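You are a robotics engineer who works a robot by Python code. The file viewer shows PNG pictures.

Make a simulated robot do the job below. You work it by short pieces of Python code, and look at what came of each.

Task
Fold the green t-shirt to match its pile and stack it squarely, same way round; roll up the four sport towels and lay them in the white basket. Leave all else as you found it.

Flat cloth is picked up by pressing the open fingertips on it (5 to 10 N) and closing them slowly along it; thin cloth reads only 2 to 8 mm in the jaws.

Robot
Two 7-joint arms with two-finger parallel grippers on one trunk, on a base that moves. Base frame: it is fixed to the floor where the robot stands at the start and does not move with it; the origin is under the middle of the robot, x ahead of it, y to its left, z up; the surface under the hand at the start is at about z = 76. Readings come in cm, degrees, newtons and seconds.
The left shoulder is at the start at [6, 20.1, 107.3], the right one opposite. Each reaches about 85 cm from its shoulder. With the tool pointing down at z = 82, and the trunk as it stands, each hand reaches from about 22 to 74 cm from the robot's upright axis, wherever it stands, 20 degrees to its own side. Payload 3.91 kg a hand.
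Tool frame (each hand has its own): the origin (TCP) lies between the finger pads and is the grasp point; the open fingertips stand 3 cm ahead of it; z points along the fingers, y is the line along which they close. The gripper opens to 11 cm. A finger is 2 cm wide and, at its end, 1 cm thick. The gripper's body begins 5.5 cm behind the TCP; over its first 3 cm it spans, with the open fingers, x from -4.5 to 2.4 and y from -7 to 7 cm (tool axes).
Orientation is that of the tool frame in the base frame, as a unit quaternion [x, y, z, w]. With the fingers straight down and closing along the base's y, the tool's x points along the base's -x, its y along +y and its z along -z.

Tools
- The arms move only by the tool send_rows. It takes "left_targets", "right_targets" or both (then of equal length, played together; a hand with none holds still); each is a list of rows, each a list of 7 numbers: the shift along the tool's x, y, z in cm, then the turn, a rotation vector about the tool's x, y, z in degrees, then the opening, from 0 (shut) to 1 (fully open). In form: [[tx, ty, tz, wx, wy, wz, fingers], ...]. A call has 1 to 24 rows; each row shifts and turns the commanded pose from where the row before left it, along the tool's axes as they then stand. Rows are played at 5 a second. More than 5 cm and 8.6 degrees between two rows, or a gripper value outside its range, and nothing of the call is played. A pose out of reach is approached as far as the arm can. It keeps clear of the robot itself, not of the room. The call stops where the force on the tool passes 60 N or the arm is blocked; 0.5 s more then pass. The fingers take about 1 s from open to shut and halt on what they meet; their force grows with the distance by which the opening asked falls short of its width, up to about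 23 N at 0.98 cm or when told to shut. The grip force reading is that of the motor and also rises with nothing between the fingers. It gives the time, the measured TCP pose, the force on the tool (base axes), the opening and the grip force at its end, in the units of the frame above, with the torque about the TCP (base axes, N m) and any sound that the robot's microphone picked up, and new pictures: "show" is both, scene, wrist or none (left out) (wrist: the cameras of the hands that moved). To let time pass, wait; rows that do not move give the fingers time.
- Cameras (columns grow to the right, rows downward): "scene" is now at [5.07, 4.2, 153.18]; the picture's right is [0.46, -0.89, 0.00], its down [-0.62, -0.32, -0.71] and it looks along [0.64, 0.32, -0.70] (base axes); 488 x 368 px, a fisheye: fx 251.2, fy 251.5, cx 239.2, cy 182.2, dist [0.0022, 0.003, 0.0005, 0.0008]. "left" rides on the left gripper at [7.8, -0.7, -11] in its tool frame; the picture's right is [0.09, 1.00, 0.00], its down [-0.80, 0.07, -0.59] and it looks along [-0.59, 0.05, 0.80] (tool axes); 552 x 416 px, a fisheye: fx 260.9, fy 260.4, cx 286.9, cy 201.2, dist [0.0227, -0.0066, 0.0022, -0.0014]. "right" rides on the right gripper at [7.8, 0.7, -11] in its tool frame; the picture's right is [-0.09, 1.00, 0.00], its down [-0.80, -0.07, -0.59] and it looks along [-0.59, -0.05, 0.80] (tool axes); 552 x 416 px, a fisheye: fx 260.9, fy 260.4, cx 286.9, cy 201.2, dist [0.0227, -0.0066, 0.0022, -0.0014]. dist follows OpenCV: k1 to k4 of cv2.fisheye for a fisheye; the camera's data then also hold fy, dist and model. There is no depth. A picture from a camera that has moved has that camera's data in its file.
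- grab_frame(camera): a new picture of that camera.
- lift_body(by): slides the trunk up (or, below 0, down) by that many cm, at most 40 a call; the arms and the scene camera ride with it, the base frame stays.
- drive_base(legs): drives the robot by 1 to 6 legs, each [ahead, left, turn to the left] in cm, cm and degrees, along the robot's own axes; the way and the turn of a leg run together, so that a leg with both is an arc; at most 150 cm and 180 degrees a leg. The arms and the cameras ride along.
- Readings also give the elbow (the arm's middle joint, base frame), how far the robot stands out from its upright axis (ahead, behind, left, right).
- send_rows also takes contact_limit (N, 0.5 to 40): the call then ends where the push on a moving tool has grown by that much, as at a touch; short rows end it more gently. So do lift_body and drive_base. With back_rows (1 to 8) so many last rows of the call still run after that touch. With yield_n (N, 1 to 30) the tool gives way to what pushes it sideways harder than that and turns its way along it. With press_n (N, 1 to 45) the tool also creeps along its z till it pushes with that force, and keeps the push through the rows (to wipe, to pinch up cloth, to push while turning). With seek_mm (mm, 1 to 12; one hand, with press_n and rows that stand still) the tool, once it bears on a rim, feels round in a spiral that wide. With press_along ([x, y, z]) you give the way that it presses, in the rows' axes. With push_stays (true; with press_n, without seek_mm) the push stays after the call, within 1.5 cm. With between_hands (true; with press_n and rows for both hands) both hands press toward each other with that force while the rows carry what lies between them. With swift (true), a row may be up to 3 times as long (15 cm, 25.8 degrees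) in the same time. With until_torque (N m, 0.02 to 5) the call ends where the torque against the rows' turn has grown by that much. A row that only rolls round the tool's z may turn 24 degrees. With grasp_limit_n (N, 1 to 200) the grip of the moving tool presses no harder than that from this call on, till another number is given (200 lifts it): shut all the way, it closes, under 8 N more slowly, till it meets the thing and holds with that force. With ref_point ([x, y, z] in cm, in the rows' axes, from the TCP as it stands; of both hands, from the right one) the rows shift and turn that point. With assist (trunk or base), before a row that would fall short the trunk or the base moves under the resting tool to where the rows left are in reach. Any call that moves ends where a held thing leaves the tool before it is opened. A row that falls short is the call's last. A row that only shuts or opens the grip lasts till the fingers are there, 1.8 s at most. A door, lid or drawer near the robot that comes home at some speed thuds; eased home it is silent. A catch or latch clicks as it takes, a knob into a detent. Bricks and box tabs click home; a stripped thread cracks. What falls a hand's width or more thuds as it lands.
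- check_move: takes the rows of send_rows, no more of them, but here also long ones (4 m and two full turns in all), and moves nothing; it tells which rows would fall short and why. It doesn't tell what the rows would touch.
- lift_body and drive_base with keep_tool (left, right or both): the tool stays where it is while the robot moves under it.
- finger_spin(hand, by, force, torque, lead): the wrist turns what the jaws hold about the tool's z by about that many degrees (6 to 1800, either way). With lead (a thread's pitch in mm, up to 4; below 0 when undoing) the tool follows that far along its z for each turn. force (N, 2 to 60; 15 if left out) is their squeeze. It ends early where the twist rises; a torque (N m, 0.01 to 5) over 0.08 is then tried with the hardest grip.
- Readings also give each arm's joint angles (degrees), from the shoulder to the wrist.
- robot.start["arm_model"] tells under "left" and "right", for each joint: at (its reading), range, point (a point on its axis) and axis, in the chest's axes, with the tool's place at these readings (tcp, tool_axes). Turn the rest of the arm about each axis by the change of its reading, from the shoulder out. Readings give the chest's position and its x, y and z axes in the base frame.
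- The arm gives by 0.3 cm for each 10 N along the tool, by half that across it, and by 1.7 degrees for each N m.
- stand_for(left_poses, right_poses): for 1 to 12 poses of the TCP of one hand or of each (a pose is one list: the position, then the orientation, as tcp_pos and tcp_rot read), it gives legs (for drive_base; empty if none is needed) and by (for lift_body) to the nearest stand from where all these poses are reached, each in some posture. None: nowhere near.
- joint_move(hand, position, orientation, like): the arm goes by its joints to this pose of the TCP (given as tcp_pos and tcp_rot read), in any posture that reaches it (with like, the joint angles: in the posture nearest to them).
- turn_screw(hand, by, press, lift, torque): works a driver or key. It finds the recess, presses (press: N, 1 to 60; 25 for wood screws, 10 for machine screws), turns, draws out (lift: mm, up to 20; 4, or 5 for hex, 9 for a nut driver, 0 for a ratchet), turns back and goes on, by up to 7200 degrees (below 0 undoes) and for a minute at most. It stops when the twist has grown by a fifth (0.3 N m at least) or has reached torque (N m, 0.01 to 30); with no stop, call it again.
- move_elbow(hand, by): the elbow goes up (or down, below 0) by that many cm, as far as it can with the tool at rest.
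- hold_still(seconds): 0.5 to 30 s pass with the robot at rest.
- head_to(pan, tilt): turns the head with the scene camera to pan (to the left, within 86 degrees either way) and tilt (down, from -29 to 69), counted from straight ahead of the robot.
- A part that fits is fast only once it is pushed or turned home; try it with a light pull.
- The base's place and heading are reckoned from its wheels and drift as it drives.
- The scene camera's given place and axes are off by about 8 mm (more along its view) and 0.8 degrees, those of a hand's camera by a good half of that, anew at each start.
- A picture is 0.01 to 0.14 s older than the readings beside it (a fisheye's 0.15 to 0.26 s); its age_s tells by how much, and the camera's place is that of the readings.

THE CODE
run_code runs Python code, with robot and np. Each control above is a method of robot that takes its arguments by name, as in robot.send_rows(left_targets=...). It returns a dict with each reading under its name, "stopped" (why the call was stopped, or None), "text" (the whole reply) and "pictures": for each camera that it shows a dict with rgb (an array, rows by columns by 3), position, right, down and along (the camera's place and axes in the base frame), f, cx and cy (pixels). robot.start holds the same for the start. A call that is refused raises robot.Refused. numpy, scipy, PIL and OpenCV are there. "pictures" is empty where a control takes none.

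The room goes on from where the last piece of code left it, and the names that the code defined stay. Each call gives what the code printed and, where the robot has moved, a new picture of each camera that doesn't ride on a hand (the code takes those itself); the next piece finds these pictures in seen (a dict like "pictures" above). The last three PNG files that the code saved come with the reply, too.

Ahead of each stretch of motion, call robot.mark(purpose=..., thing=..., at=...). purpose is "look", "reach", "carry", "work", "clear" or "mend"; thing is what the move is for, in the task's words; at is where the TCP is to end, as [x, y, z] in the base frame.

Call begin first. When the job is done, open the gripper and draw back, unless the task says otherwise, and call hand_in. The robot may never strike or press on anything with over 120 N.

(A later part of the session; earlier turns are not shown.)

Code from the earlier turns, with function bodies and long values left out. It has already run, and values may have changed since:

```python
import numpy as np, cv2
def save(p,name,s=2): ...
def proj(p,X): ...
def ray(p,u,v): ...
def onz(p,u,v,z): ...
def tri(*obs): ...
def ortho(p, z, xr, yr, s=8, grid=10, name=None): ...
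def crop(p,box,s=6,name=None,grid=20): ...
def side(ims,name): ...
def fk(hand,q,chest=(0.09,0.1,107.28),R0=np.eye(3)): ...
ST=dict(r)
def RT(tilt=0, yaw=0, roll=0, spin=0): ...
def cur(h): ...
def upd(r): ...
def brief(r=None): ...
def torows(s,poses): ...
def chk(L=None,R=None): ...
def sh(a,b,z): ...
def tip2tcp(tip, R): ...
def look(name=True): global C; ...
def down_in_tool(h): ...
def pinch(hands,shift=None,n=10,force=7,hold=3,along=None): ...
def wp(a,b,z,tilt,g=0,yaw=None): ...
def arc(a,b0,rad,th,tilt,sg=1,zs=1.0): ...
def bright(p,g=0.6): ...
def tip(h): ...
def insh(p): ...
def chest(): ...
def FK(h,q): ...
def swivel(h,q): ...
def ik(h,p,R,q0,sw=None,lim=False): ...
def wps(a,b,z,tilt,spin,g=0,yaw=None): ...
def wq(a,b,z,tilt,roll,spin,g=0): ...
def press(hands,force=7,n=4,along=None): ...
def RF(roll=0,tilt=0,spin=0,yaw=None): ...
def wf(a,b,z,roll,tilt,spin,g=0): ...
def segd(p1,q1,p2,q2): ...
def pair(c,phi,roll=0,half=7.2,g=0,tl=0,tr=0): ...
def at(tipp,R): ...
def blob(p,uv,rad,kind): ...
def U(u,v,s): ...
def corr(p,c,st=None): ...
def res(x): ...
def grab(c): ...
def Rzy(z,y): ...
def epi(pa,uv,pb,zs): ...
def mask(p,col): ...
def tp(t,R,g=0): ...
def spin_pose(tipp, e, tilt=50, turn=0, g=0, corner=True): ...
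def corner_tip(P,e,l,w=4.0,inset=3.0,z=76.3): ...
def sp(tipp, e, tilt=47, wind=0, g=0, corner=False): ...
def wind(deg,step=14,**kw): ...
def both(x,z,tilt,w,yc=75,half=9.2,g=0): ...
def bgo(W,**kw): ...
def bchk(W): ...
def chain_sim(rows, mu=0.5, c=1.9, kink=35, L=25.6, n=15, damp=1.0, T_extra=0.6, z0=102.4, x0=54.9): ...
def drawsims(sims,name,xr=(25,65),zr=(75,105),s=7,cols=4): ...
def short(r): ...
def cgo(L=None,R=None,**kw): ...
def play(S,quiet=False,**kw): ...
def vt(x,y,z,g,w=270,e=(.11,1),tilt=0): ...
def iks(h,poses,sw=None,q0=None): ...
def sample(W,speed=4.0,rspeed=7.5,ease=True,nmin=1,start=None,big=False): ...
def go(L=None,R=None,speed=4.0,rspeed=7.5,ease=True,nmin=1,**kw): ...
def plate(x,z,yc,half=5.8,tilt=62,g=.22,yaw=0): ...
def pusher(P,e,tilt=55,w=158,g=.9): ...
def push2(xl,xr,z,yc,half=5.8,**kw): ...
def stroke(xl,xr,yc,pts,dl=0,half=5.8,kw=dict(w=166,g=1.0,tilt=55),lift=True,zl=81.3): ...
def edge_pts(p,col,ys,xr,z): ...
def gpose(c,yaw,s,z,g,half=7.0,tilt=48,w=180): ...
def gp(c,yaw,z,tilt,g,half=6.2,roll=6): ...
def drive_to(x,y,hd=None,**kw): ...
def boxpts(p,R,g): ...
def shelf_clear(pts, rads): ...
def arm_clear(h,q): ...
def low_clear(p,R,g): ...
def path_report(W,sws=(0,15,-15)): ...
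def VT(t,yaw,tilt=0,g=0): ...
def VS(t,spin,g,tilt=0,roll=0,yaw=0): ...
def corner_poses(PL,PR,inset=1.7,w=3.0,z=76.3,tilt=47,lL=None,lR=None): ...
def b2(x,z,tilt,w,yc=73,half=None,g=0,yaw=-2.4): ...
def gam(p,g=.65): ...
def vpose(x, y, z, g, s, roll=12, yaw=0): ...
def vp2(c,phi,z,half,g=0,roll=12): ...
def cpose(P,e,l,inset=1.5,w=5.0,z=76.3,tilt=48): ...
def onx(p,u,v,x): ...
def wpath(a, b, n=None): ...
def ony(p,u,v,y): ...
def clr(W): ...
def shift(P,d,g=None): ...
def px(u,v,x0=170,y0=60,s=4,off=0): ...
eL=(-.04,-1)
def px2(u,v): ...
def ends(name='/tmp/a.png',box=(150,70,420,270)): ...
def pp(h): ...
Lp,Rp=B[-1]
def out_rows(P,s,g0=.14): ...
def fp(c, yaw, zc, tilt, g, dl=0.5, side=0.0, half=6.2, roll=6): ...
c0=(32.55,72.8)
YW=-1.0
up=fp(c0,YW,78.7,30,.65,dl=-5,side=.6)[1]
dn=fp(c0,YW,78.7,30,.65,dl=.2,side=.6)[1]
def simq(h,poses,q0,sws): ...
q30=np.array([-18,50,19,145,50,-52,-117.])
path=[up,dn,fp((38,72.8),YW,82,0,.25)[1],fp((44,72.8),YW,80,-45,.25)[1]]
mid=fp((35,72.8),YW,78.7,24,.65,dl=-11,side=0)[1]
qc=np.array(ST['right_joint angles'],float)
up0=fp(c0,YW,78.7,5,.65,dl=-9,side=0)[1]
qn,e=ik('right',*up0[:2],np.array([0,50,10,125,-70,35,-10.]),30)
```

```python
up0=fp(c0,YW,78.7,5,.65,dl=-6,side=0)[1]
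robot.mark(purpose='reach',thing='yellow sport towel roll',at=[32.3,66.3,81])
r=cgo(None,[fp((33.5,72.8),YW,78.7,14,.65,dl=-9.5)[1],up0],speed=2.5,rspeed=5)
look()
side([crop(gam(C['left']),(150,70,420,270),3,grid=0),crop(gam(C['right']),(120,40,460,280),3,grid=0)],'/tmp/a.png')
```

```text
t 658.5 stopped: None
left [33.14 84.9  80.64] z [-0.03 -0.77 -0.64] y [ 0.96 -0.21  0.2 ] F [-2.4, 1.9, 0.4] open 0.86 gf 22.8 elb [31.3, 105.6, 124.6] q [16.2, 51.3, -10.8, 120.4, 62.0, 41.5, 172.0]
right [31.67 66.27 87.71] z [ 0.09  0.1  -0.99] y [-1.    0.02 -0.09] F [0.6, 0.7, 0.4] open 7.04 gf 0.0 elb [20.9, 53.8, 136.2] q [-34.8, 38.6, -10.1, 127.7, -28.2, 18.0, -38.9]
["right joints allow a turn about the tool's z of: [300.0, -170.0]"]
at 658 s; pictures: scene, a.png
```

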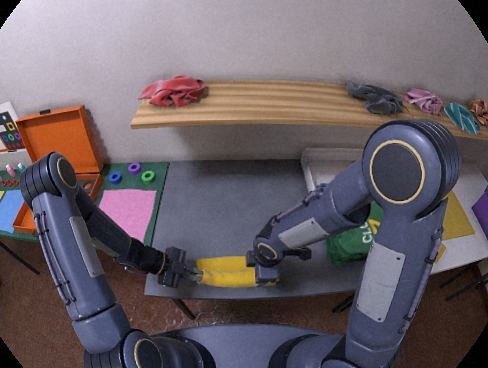

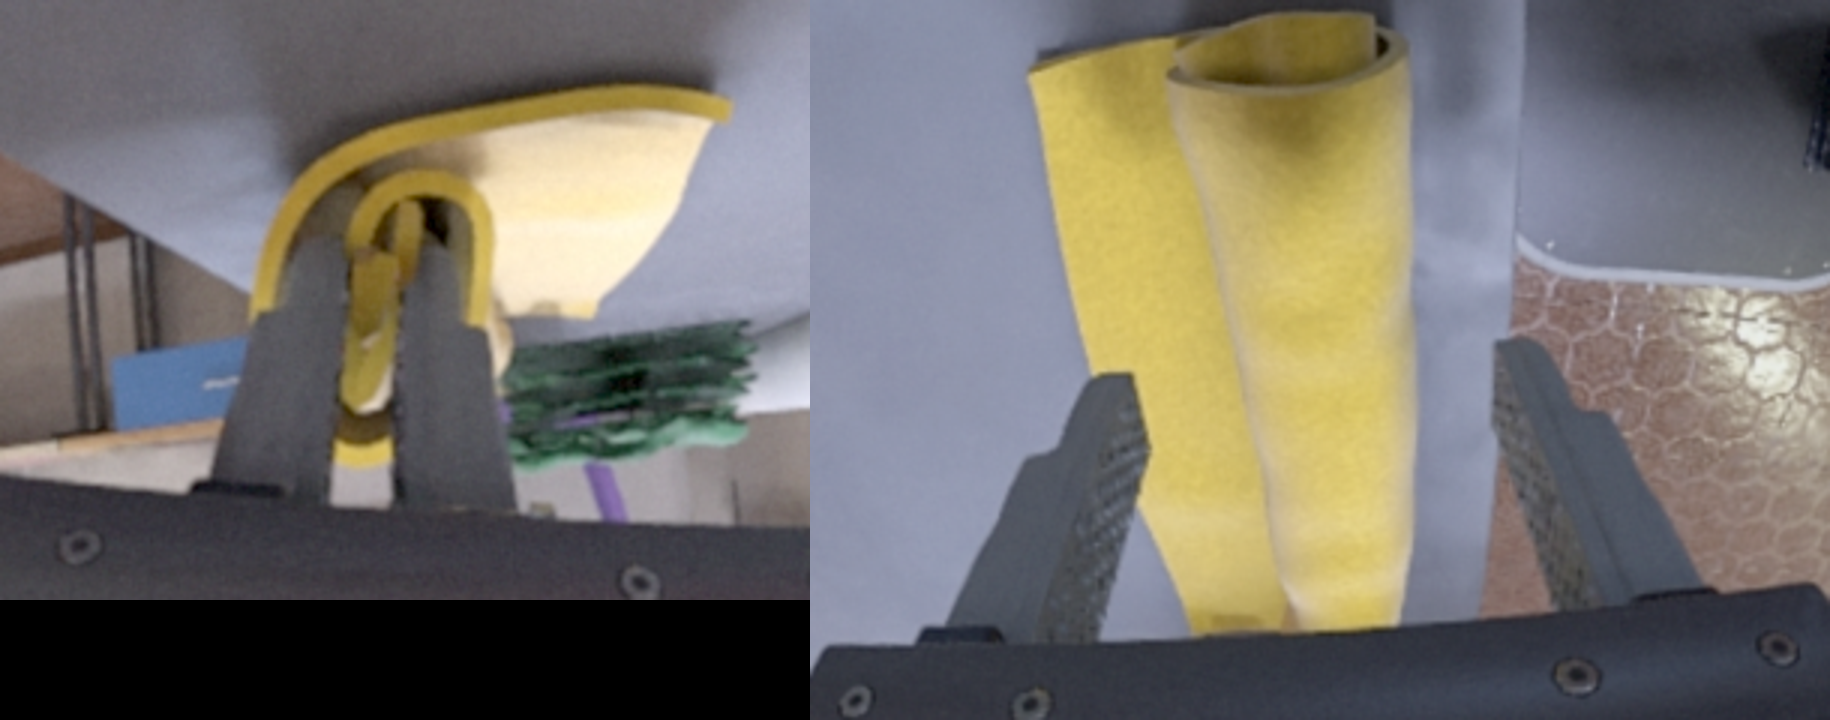

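```python
dn=fp(c0,YW,78.7,5,.65,dl=1.2)[1]
S=sample({'right':[dn]},speed=2.5); S['right']+= [shift(dn,(0,0,0),g) for g in (.5,.38,.28,.28)]
r=play(S)
robot.mark(purpose='work',thing='yellow sport towel: change the left grip for the last half turn',at=[32.5,79.3,81])
r=play({'left':out_rows(Lp,1,.15)})
look()
side([crop(gam(C['left']),(150,70,420,270),3,grid=0),crop(gam(C['right']),(120,0,460,240),3,grid=0)],'/tmp/a.png')
ortho(C['scene'],78,(22,54),(52,94),24,5,'/tmp/b.png')
```

```text
t 666.8 stopped: None
left [33.14 84.91 80.64] z [-0.03 -0.77 -0.64] y [ 0.96 -0.21  0.2 ] F [-2.3, 1.6, 0.4] open 0.86 gf 23.0 elb [31.3, 105.6, 124.6] q [16.3, 51.3, -10.8, 120.5, 62.0, 41.5, 172.0]
right [32.26 66.26 80.48] z [ 0.08  0.11 -0.99] y [-1.    0.02 -0.08] F [0.6, 0.8, 1.1] open 2.94 gf 1.2 elb [26.2, 58.8, 131.4] q [-34.4, 53.6, -15.1, 125.2, -30.7, 4.4, -36.9]
["right joints allow a turn about the tool's z of: [310.0, -180.0]"]
t 669.4 stopped: None
left [33.35 90.22 82.94] z [-0.04 -0.76 -0.65] y [ 0.96 -0.21  0.19] F [-2.4, 1.9, -0.2] open 3.26 gf 0.1 elb [30.6, 102.9, 127.2] q [8.9, 47.8, -27.8, 118.5, 59.2, 55.4, 172.3]
right [32.26 66.25 80.48] z [ 0.08  0.11 -0.99] y [-1.    0.02 -0.08] F [0.6, 0.8, 1.2] open 2.94 gf 0.8 elb [26.2, 58.8, 131.4] q [-34.4, 53.6, -15.1, 125.2, -30.7, 4.5, -36.9]
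["left joints allow a turn about the tool's z of: [360.0, 0.0]"]
at 669 s; pictures: scene, a.png, b.png
```

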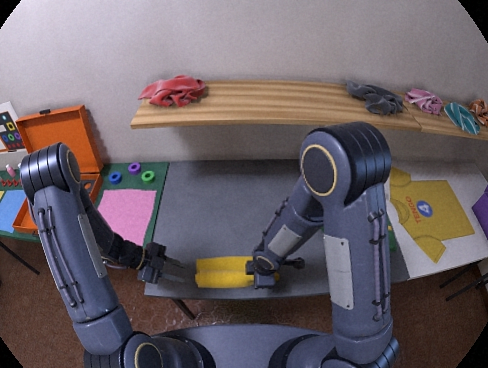

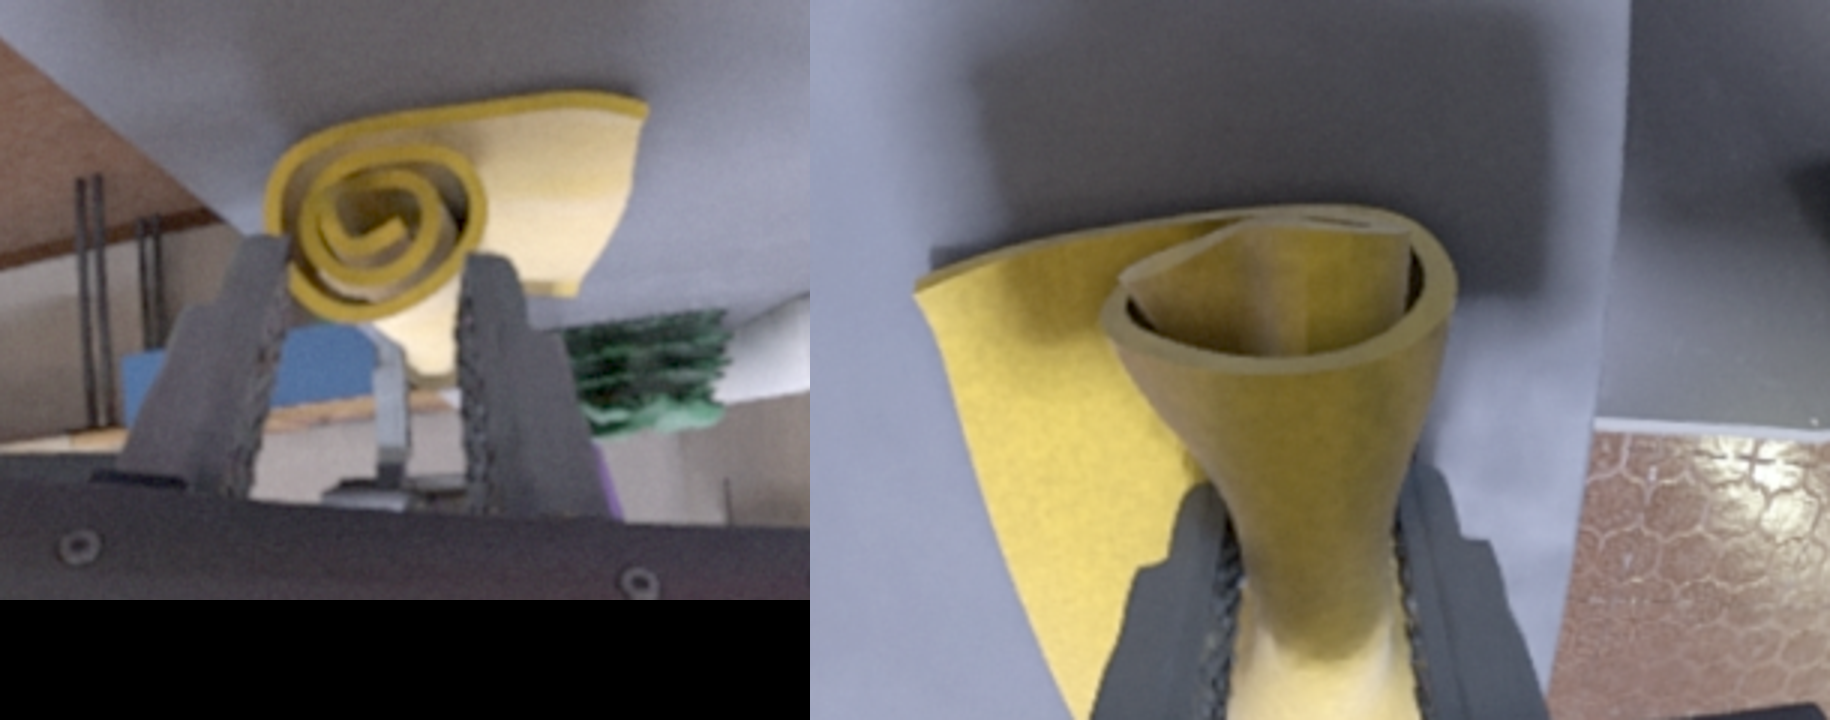

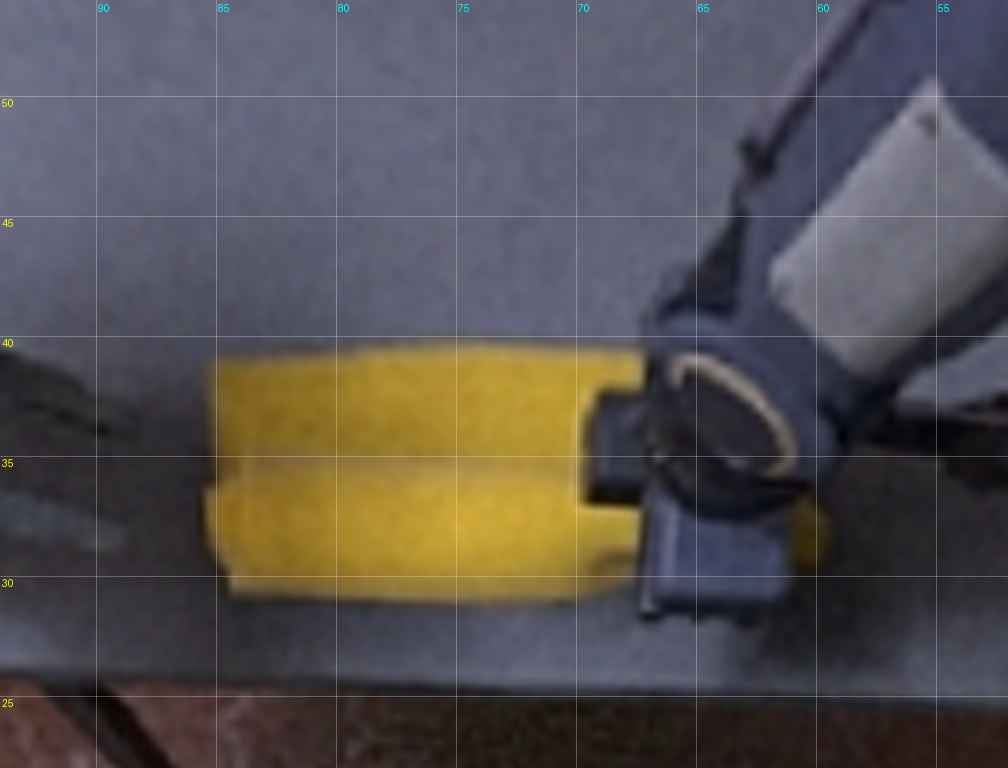

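```python
c1=(32.55,72.8)
upL=fp(c1,YW,78.7,5,.65,dl=-5.5)[0]; dnL=fp(c1,YW,78.7,5,.65,dl=1.2)[0]
pre=[sp((33.5,88.5,82.5),eL,50,260,.4),sp((33.8,88,83.5),eL,48,170,.5),sp((34,86.5,84.5),eL,42,80,.6),sp((33.5,82.5,85),eL,24,15,.65)]
r=cgo(pre+[upL],None,rspeed=20,speed=4)
look()
side([crop(gam(C['left']),(120,0,460,280),3,grid=0)],'/tmp/a.png')
```

```text
t 673.8 stopped: None
left [31.95 79.34 87.14] z [ 0.09 -0.11 -0.99] y [ 1.   -0.02  0.09] F [0.3, 0.7, -0.4] open 6.94 gf 0.1 elb [24.8, 96.0, 134.7] q [-15.6, 36.4, 5.7, 131.1, -57.3, 22.2, -14.1]
right [32.26 66.23 80.47] z [ 0.08  0.11 -0.99] y [-1.    0.02 -0.08] F [0.5, 0.5, 1.1] open 2.94 gf 0.4 elb [26.3, 58.9, 131.4] q [-34.4, 53.7, -15.1, 125.1, -30.8, 4.4, -36.9]
["left joints allow a turn about the tool's z of: [170.0, -300.0]"]
at 674 s; pictures: scene, a.png
```

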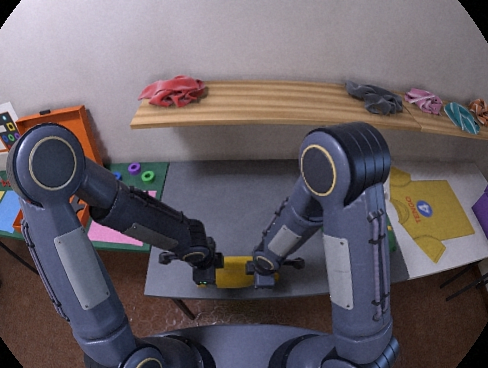

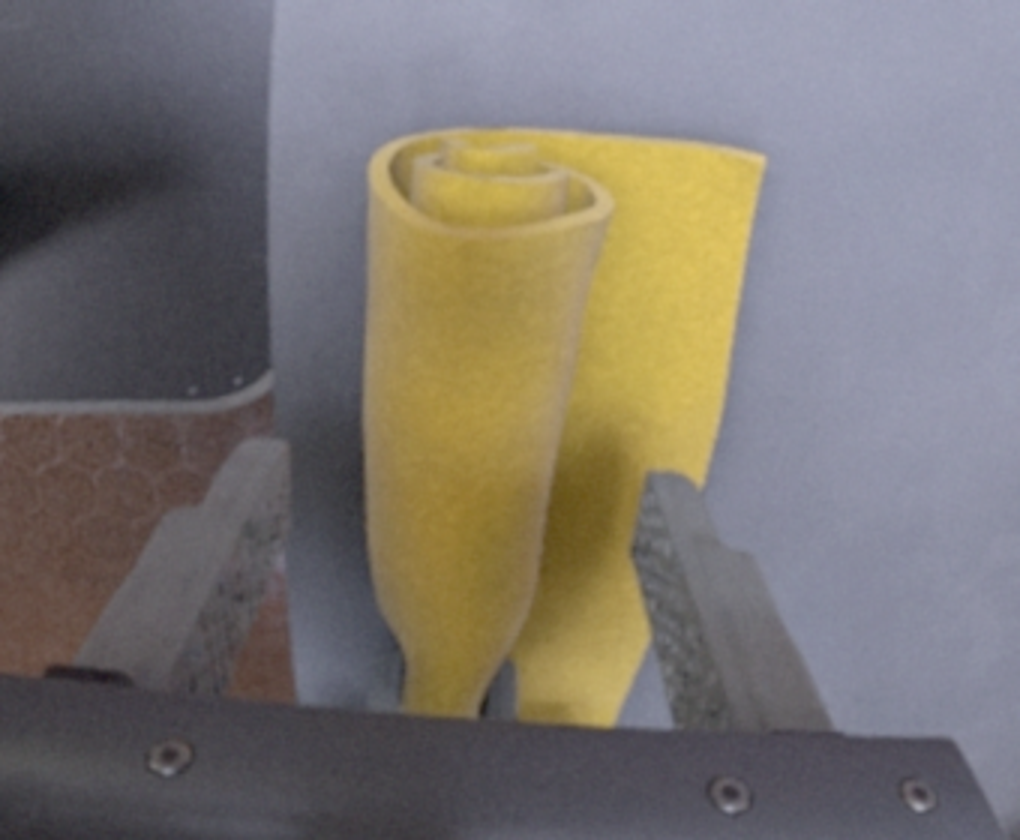

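```python
S=sample({'left':[dnL]},speed=2.5); S['left']+= [shift(dnL,(0,0,0),g) for g in (.5,.38,.28,.28)]
r=play(S,quiet=True)
W=[fp((36.5,72.8),YW,78.85,-10,.28,dl=1.2),fp((40.5,72.8),YW,79.05,-26,.28,dl=1.2),fp((44.5,72.8),YW,79.25,-42,.28,dl=1.2)]
clr(W)
robot.mark(purpose='work',thing='yellow sport towel: roll it over its last bit of tail',at=np.round(W[-1][0][0],1).tolist())
r=bgo(W,speed=2.5,rspeed=6)
look()
side([crop(gam(C['left']),(120,20,460,260),3,grid=0).resize((950,670)),crop(gam(C['right']),(120,20,460,260),3,grid=0).resize((950,670))],'/tmp/a.png')
```

```text
[84.5, 84.5] [28.0, 27.5]
[82.3, 82.3] [24.6, 24.2]
[79.8, 79.8] [22.4, 22.0]
t 679.4 stopped: None
left [45.78 79.3  80.55] z [-0.67 -0.09 -0.74] y [ 0.74 -0.01 -0.67] F [-1.4, 0.1, -1.3] open 2.91 gf 1.4 elb [38.4, 97.6, 112.3] q [7.7, 78.0, 25.7, 60.4, -27.5, 90.4, -58.4]
right [45.55 66.32 80.6 ] z [-0.66  0.12 -0.74] y [-0.74  0.02  0.67] F [-0.5, -0.7, -1.5] open 2.94 gf 0.2 elb [36.6, 51.4, 113.8] q [-4.8, 79.8, 10.8, 54.8, -13.1, 90.0, -65.1]
["left joints allow a turn about the tool's z of: [130.0, -270.0]", "right joints allow a turn about the tool's z of: [270.0, -120.0]"]
at 679 s; pictures: scene, a.png
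```

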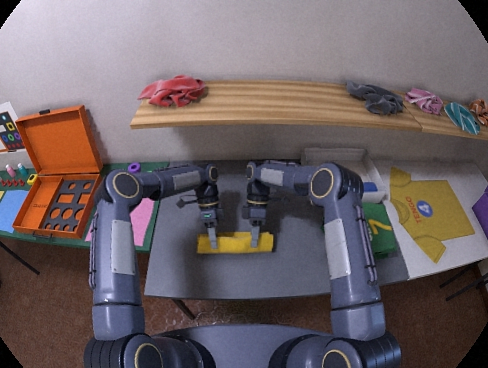

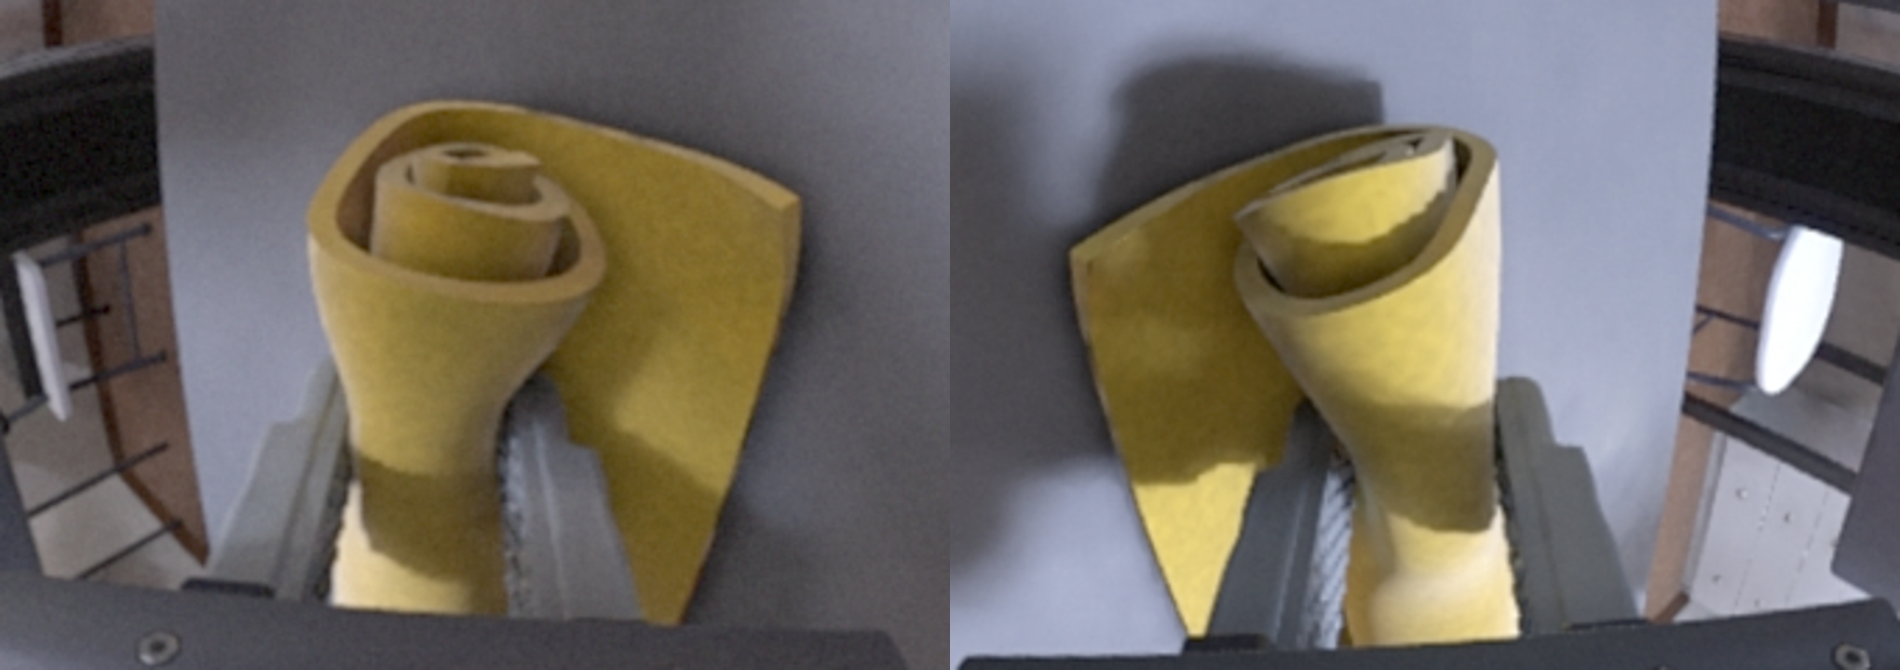

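```python
W=[fp((44.5,72.8),YW,79.25,-42,.42,1.2,-.75),fp((44.5,72.8),YW,79.25,-42,.5,.9,-1.1),fp((44.3,72.8),YW,79.2,-38,.58,-.5,-1.1),fp((44.2,72.8),YW,79.1,-31,.68,-1.6,-.8),fp((44.1,72.8),YW,79,-23,.7,-2,-.4),fp((44.1,72.8),YW,78.9,-15,.7,-2.2,-.1),fp((44.1,72.8),YW,78.8,-7,.7,-2.2,0),fp((44.1,72.8),YW,78.8,0,.7,-2.2,0)]
r=play({'left':[w[0] for w in W],'right':[w[1] for w in W]})
look()
def tops(box=(120,20,460,260),name='/tmp/a.png'):
    side([crop(gam(C['left']),box,3,grid=0).resize((950,670)),crop(gam(C['right']),box,3,grid=0).resize((950,670))],name)
tops()
def o2(z=78.5,xr=(34,54),yr=(56,90),name='/tmp/b.png',s=28):
    ym=(yr[0]+yr[1])/2
    side([ortho(gam(C['left']),z,xr,(ym,yr[1]),s,2),ortho(gam(C['right']),z,xr,(yr[0],ym),s,2)],name)
o2()
```

```text
t 681.6 stopped: None
left [44.29 79.27 83.98] z [-0.01 -0.11 -0.99] y [ 1.   -0.02 -0.  ] F [0.2, 0.7, -1.0] open 7.52 gf 0.0 elb [32.2, 100.5, 126.2] q [4.5, 51.7, 20.8, 103.2, -49.4, 40.8, -37.5]
right [44.04 66.27 83.98] z [ 0.    0.1  -0.99] y [-1.    0.01 -0.  ] F [0.6, 0.5, 0.4] open 7.74 gf 0.1 elb [29.5, 50.4, 128.6] q [-14.2, 52.9, 3.4, 99.5, -29.2, 35.3, -50.4]
["left joints allow a turn about the tool's z of: [150.0, -300.0]", "right joints allow a turn about the tool's z of: [290.0, -150.0]"]
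at 682 s; pictures: scene, a.png, b.png
```

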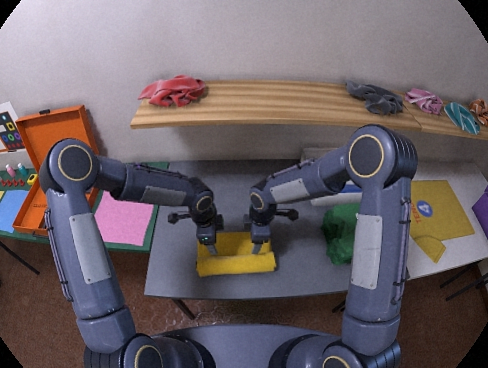

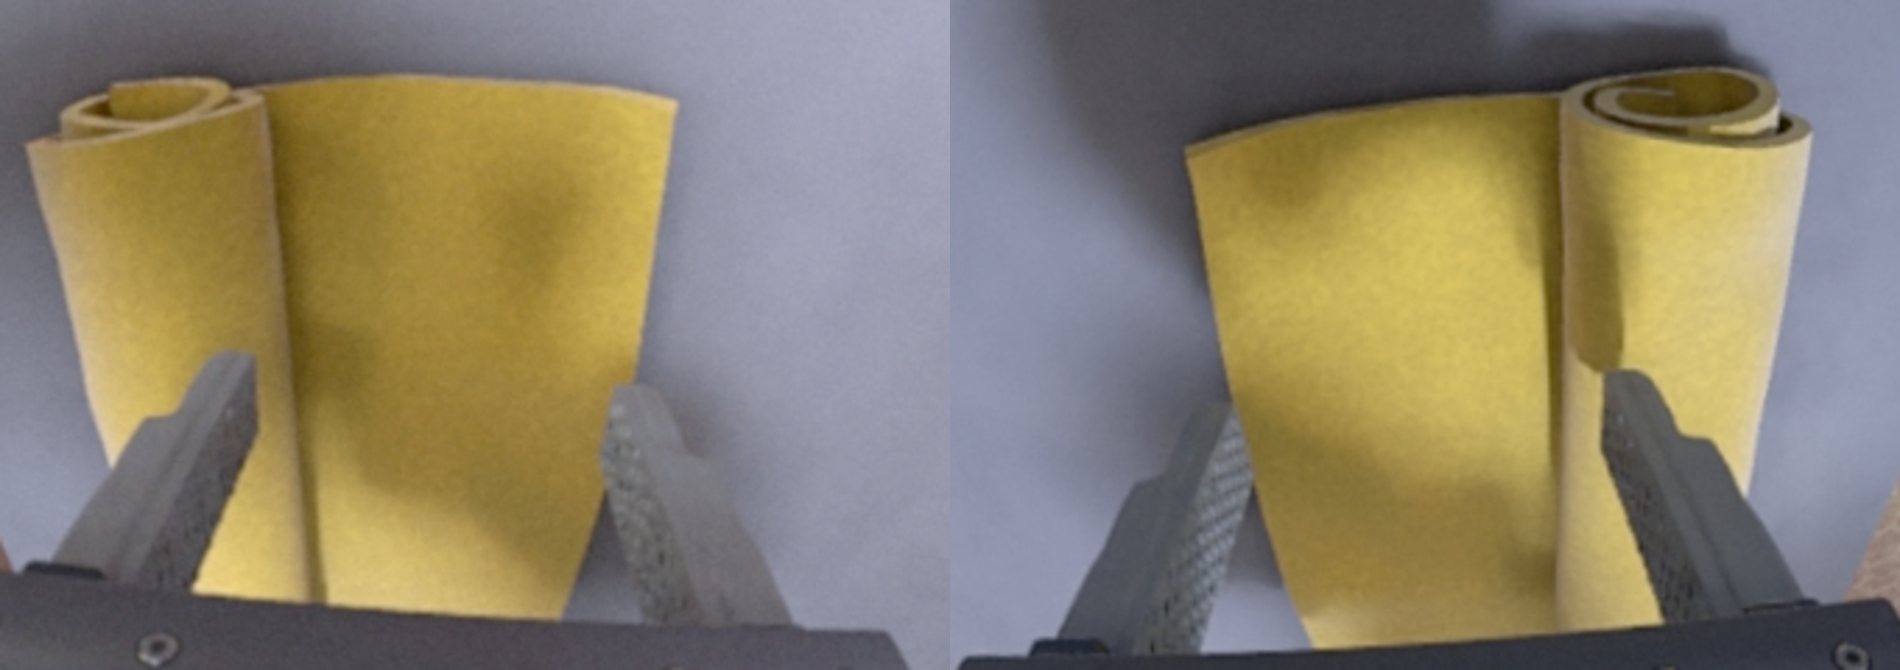

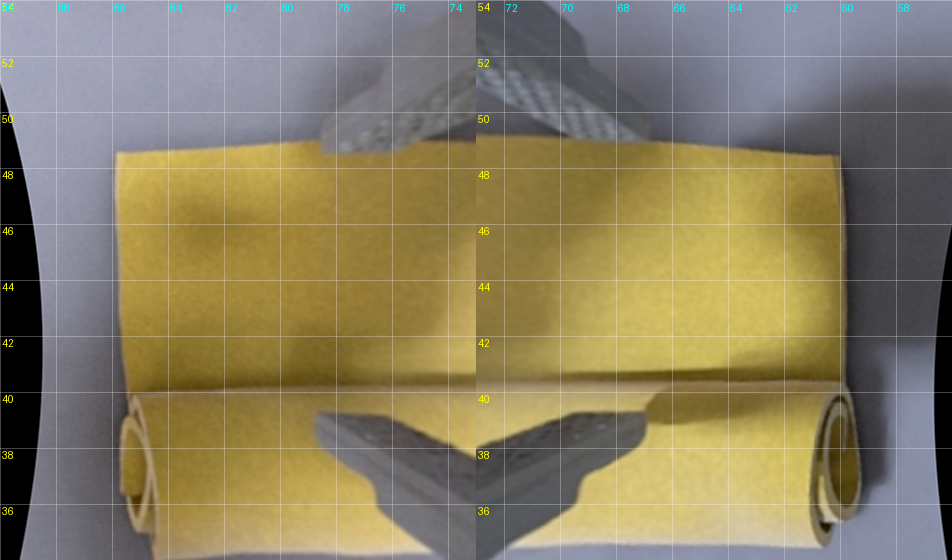

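```python
o2(78.3,(30,52),(56,90),'/tmp/b.png')
robot.mark(purpose='mend',thing='yellow sport towel: take the roll again',at=[36.5,79.3,81])
c=(37.3,72.8); YW=-0.3
W=[fp((41,72.8),YW,78.5,6,.72,-3.6,0),fp(c,YW,78.5,15,.73,-3.2,.2),fp(c,YW,78.5,20,.73,.6,.3)]
r=bgo(W,speed=2.2,rspeed=6)
look(); tops()
```

```text
t 684.2 stopped: None
left [36.75 79.46 80.89] z [ 0.34 -0.11 -0.93] y [ 0.94 -0.    0.35] F [0.4, 1.0, -0.1] open 7.84 gf 0.1 elb [31.4, 94.1, 128.6] q [-10.3, 51.5, 5.4, 130.2, -129.5, 29.2, 50.5]
right [36.7  66.34 80.86] z [ 0.34  0.1  -0.93] y [-0.94  0.01 -0.34] F [0.6, 1.0, 0.8] open 8.03 gf 0.0 elb [22.4, 68.3, 130.2] q [-52.5, 62.2, -34.5, 126.2, -34.1, -15.2, -25.9]
["left joints allow a turn about the tool's z of: [260.0, -190.0]", "right joints allow a turn about the tool's z of: [360.0, -130.0]"]
at 684 s; pictures: scene, b.png, a.png
```

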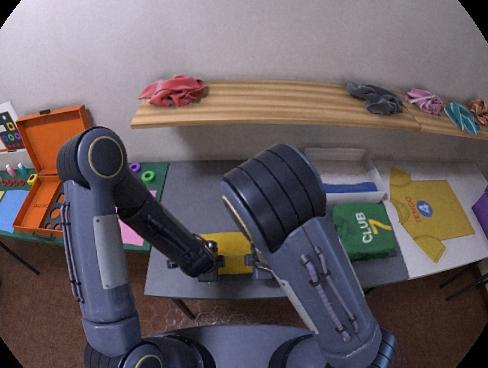

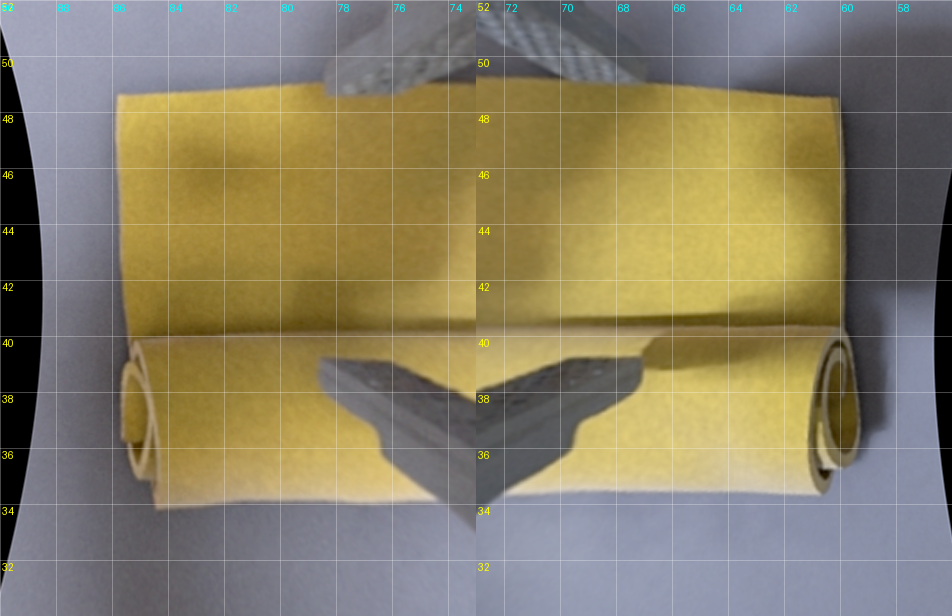

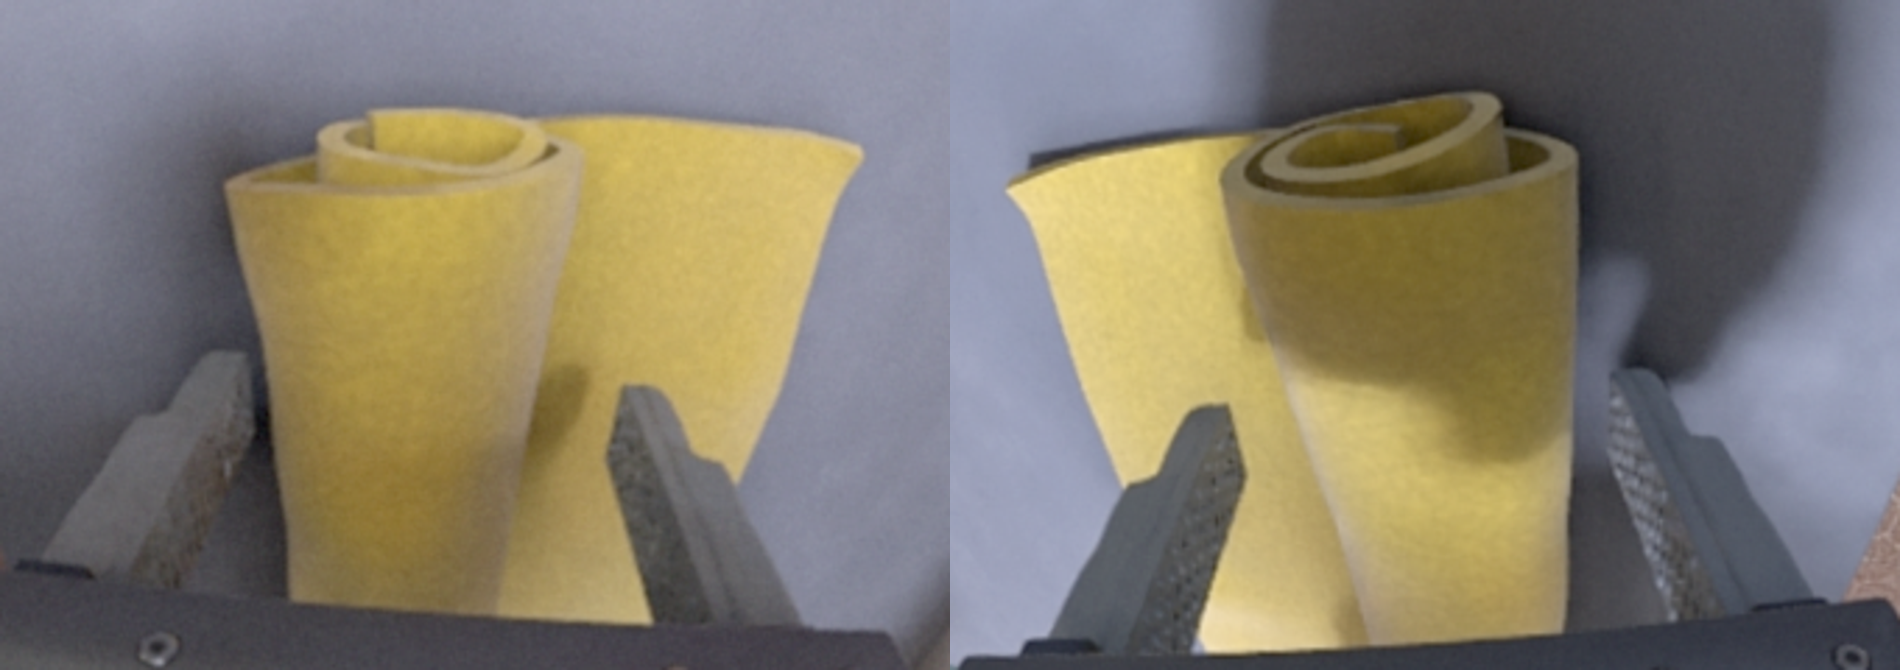

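```python
robot.mark(purpose='work',thing='yellow sport towel: roll it on, hand over hand',at=[46,79.3,80.6])
W=[fp(c,YW,78.5,20,.58,.7,.2),fp(c,YW,78.5,20,.44,.8,.1),fp(c,YW,78.5,20,.3,.9,0),fp(c,YW,78.5,20,.3,.9,0)]
r=play({'left':[w[0] for w in W],'right':[w[1] for w in W]},quiet=True)
W=[fp((39.8,72.8),YW,78.6,0,.3,.9),fp((42.4,72.8),YW,78.85,-23,.3,.9),fp((45,72.8),YW,79.15,-46,.3,.9)]
r=bgo(W,speed=2.5,rspeed=7)
look(); tops(); o2(78.5,(36,56),(56,90))
```

```text
t 688.4 stopped: None
left [46.54 79.26 80.6 ] z [-0.72 -0.1  -0.69] y [ 0.69 -0.01 -0.72] F [-1.3, 0.1, -1.3] open 3.3 gf 0.1 elb [38.7, 96.6, 110.7] q [7.0, 81.3, 25.1, 53.5, -25.2, 96.4, -60.0]
right [46.47 66.28 80.56] z [-0.72  0.11 -0.69] y [-0.69  0.    0.72] F [-0.6, -0.5, -1.4] open 3.26 gf 0.4 elb [37.1, 51.2, 110.5] q [-2.5, 85.1, 17.5, 45.9, -18.3, 98.8, -64.0]
["left joints allow a turn about the tool's z of: [120.0, -260.0]", "right joints allow a turn about the tool's z of: [260.0, -120.0]"]
at 688 s; pictures: scene, a.png, b.png
```

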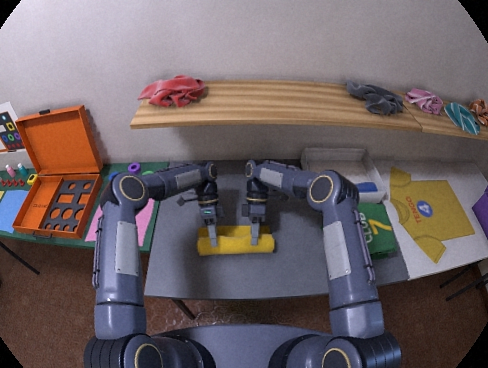

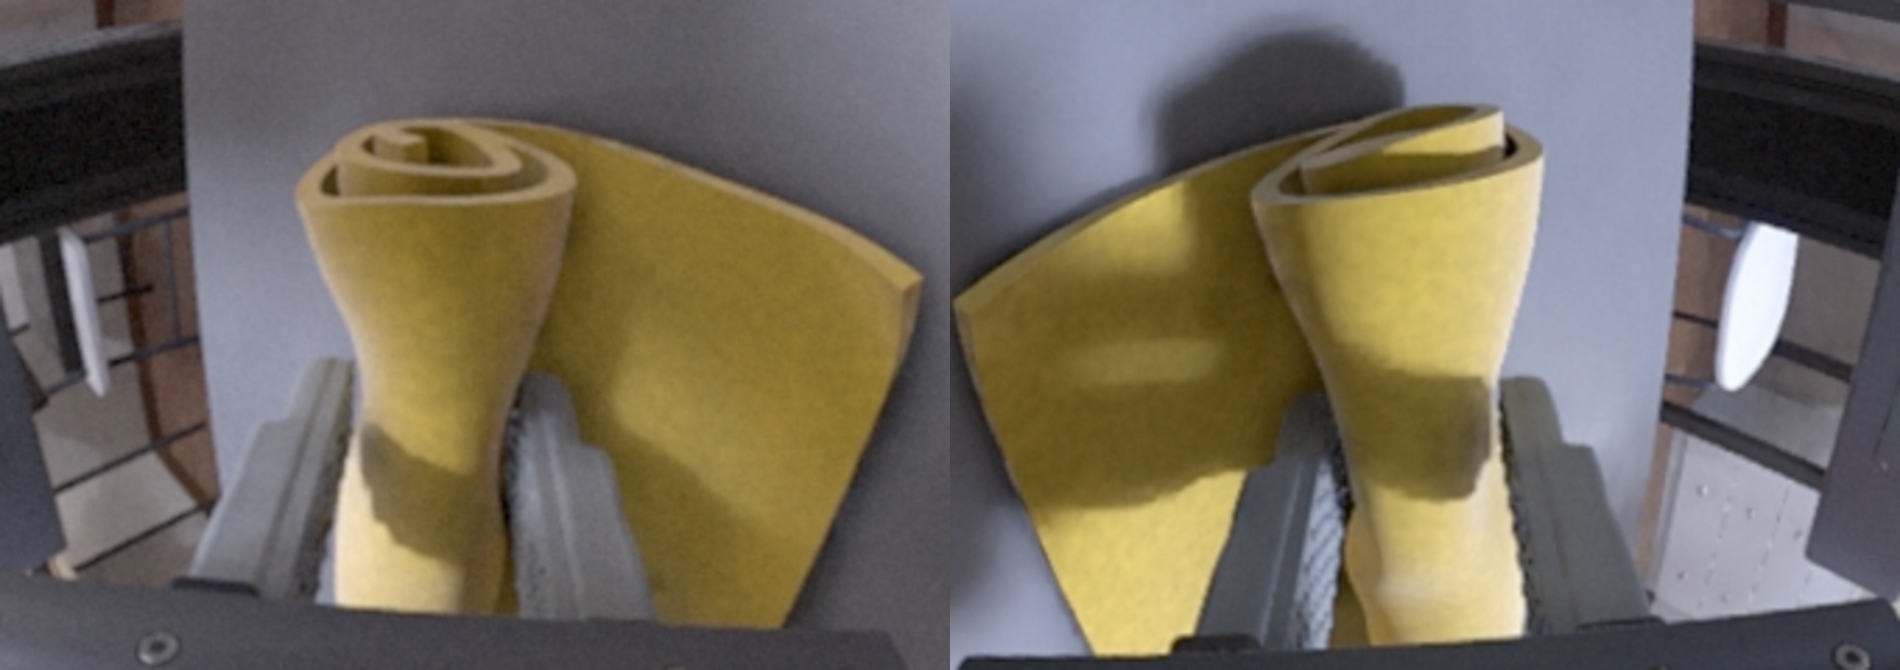

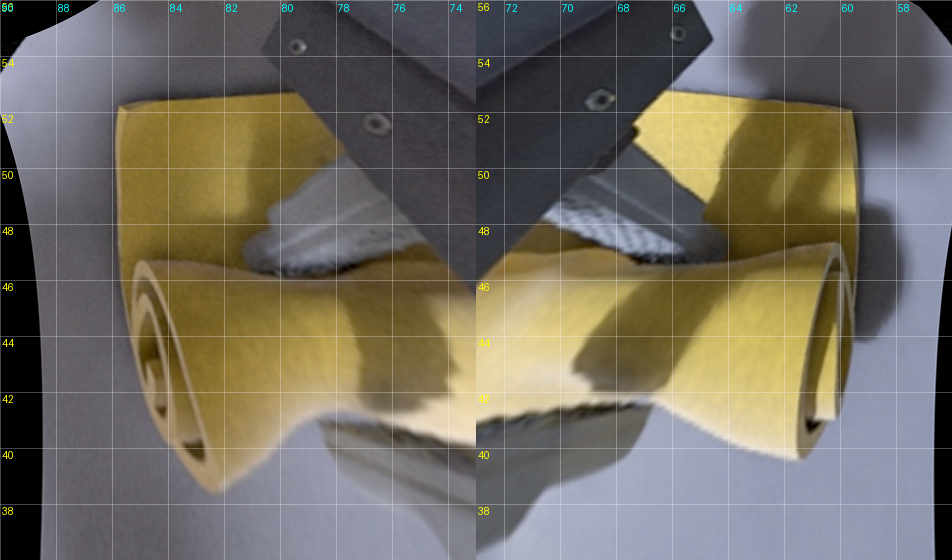

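```python
c=(45,72.8); c2=(44.5,72.8)
hold=fp(c,YW,79.15,-46,.25,.9)
def swing(c,c2,i,t0=-46,t1=33,z0=79.15,z1=78.7):
    return [fp(c,YW,z0,t0,.43,.9,-.7)[i],fp(c,YW,z0,t0,.52,.6,-1.1)[i],fp(c,YW,z0,t0+4,.6,-.7,-1.1)[i],fp(c2,YW,79.1,t0+12,.7,-1.8,-.8)[i]]+[fp(c2,YW,np.interp(t,[t0+20,t1],[79,z1]),t,.72,np.interp(t,[t0+20,t1-18,t1],[-2.2,-2.2,-1.2]),np.interp(t,[t0+20,-10,10,t1],[-.4,0,0,.6]))[i] for t in np.linspace(t0+20,t1,8)]
SW=swing(c,c2,0)
r=play({'left':[fp(c,YW,79.15,-46,.3,.9)[0]]+SW,'right':[hold[1]]*(len(SW)+1)})
look(); tops(); o2(78.5,(34,56),(56,90))
```

```text
t 691.7 stopped: None
left [42.74 79.34 82.56] z [ 0.54 -0.11 -0.83] y [ 0.84 -0.01  0.54] F [0.9, 1.3, 0.1] open 7.97 gf 0.2 elb [32.1, 95.7, 127.5] q [-6.1, 52.4, 8.7, 126.7, -139.8, 39.0, 53.4]
right [46.47 66.21 80.6 ] z [-0.72  0.11 -0.69] y [-0.69  0.    0.72] F [-0.5, -0.5, -1.5] open 2.78 gf 0.0 elb [37.1, 51.1, 110.5] q [-2.5, 85.0, 17.5, 45.8, -18.3, 99.0, -64.0]
["left joints allow a turn about the tool's z of: [260.0, -200.0]", "right joints allow a turn about the tool's z of: [260.0, -120.0]"]
at 692 s; pictures: scene, a.png, b.png
```

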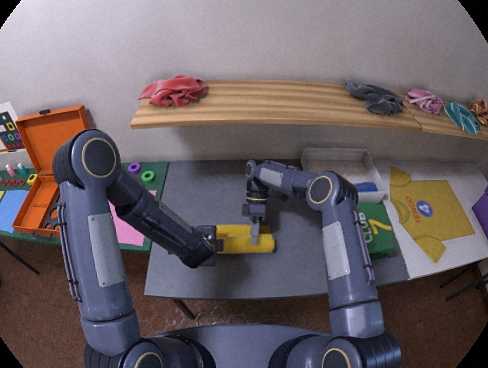

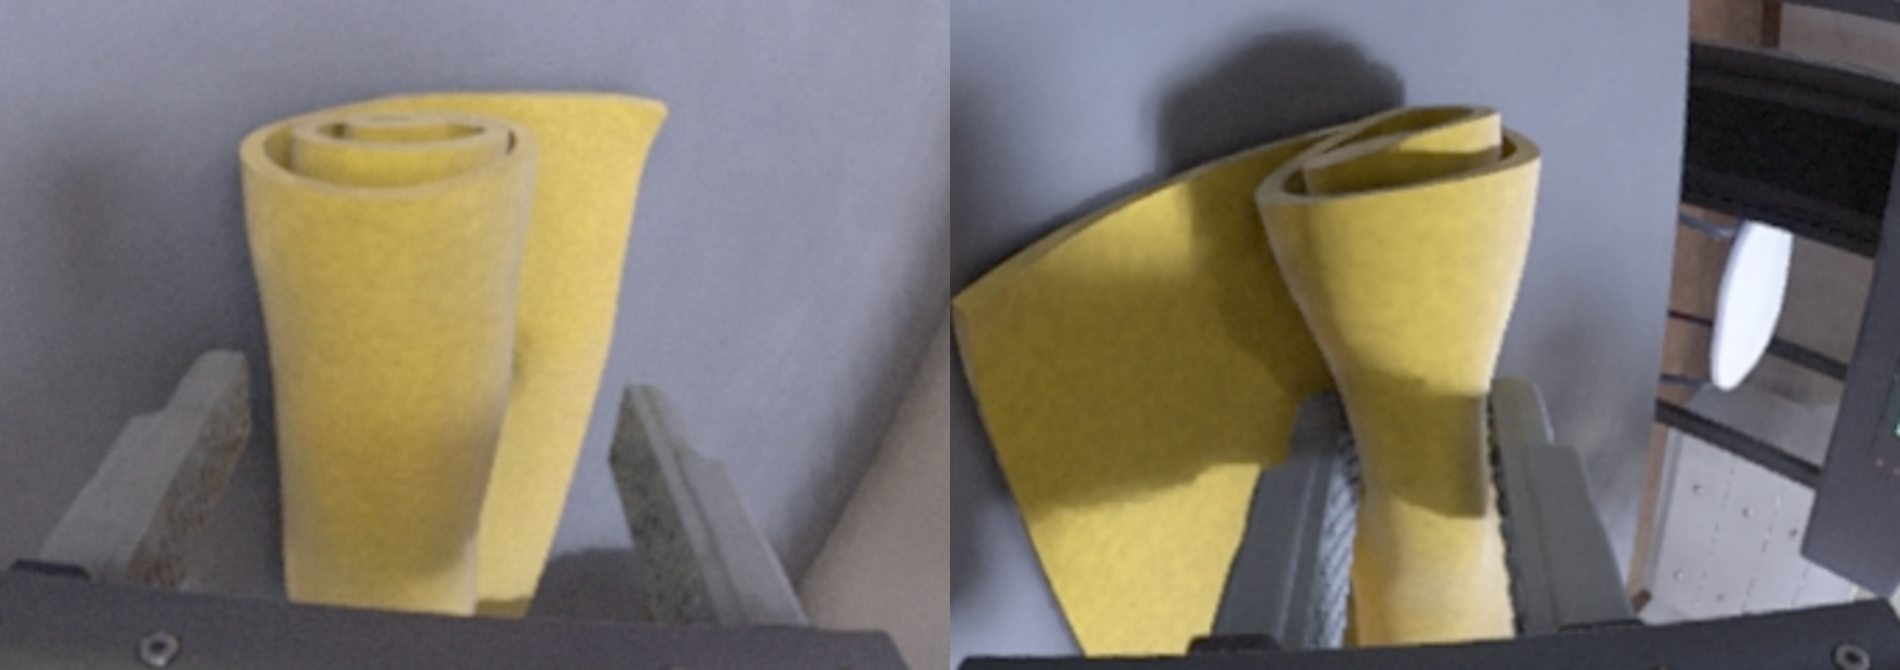

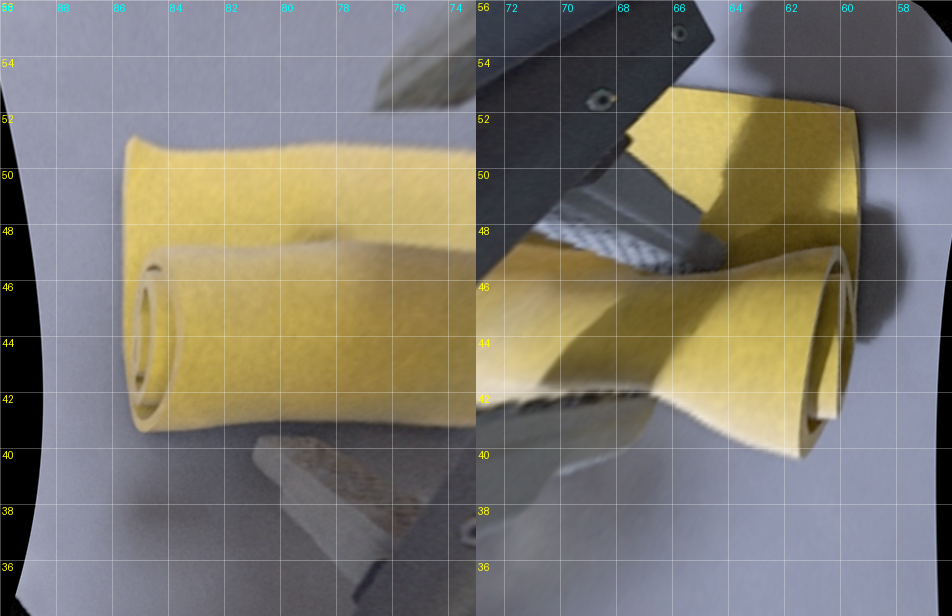

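```python
c3=(44.2,72.8)
def take(c,i,t=33,z=78.7): return [fp(c,YW,z,t,.68,-.4,.6)[i],fp(c,YW,z,t,.6,.3,.5)[i],fp(c,YW,z,t,.48,.6,.3)[i],fp(c,YW,z,t,.36,.8,.1)[i],fp(c,YW,z,t,.26,.9,0)[i],fp(c,YW,z,t,.26,.9,0)[i]]
r=play({'left':take(c3,0)},quiet=True)
r=play({'right':swing(c,(44.3,72.8),1)})
look(); tops(); o2(78.5,(34,56),(56,90))
```

```text
t 696.1 stopped: None
left [43.14 79.34 80.43] z [ 0.54 -0.11 -0.83] y [ 0.84 -0.    0.54] F [0.4, 1.1, 2.0] open 2.78 gf 1.6 elb [33.7, 95.7, 125.4] q [-4.2, 56.8, 8.8, 124.5, -142.8, 40.7, 54.7]
right [42.47 66.34 82.55] z [ 0.54  0.1  -0.83] y [-0.84  0.01 -0.55] F [0.4, 1.2, 1.0] open 7.97 gf 0.0 elb [19.3, 75.3, 126.4] q [-62.8, 73.1, -48.8, 123.1, -32.0, -28.2, -18.1]
["right joints allow a turn about the tool's z of: [360.0, -60.0]"]
at 696 s; pictures: scene, a.png, b.png
```

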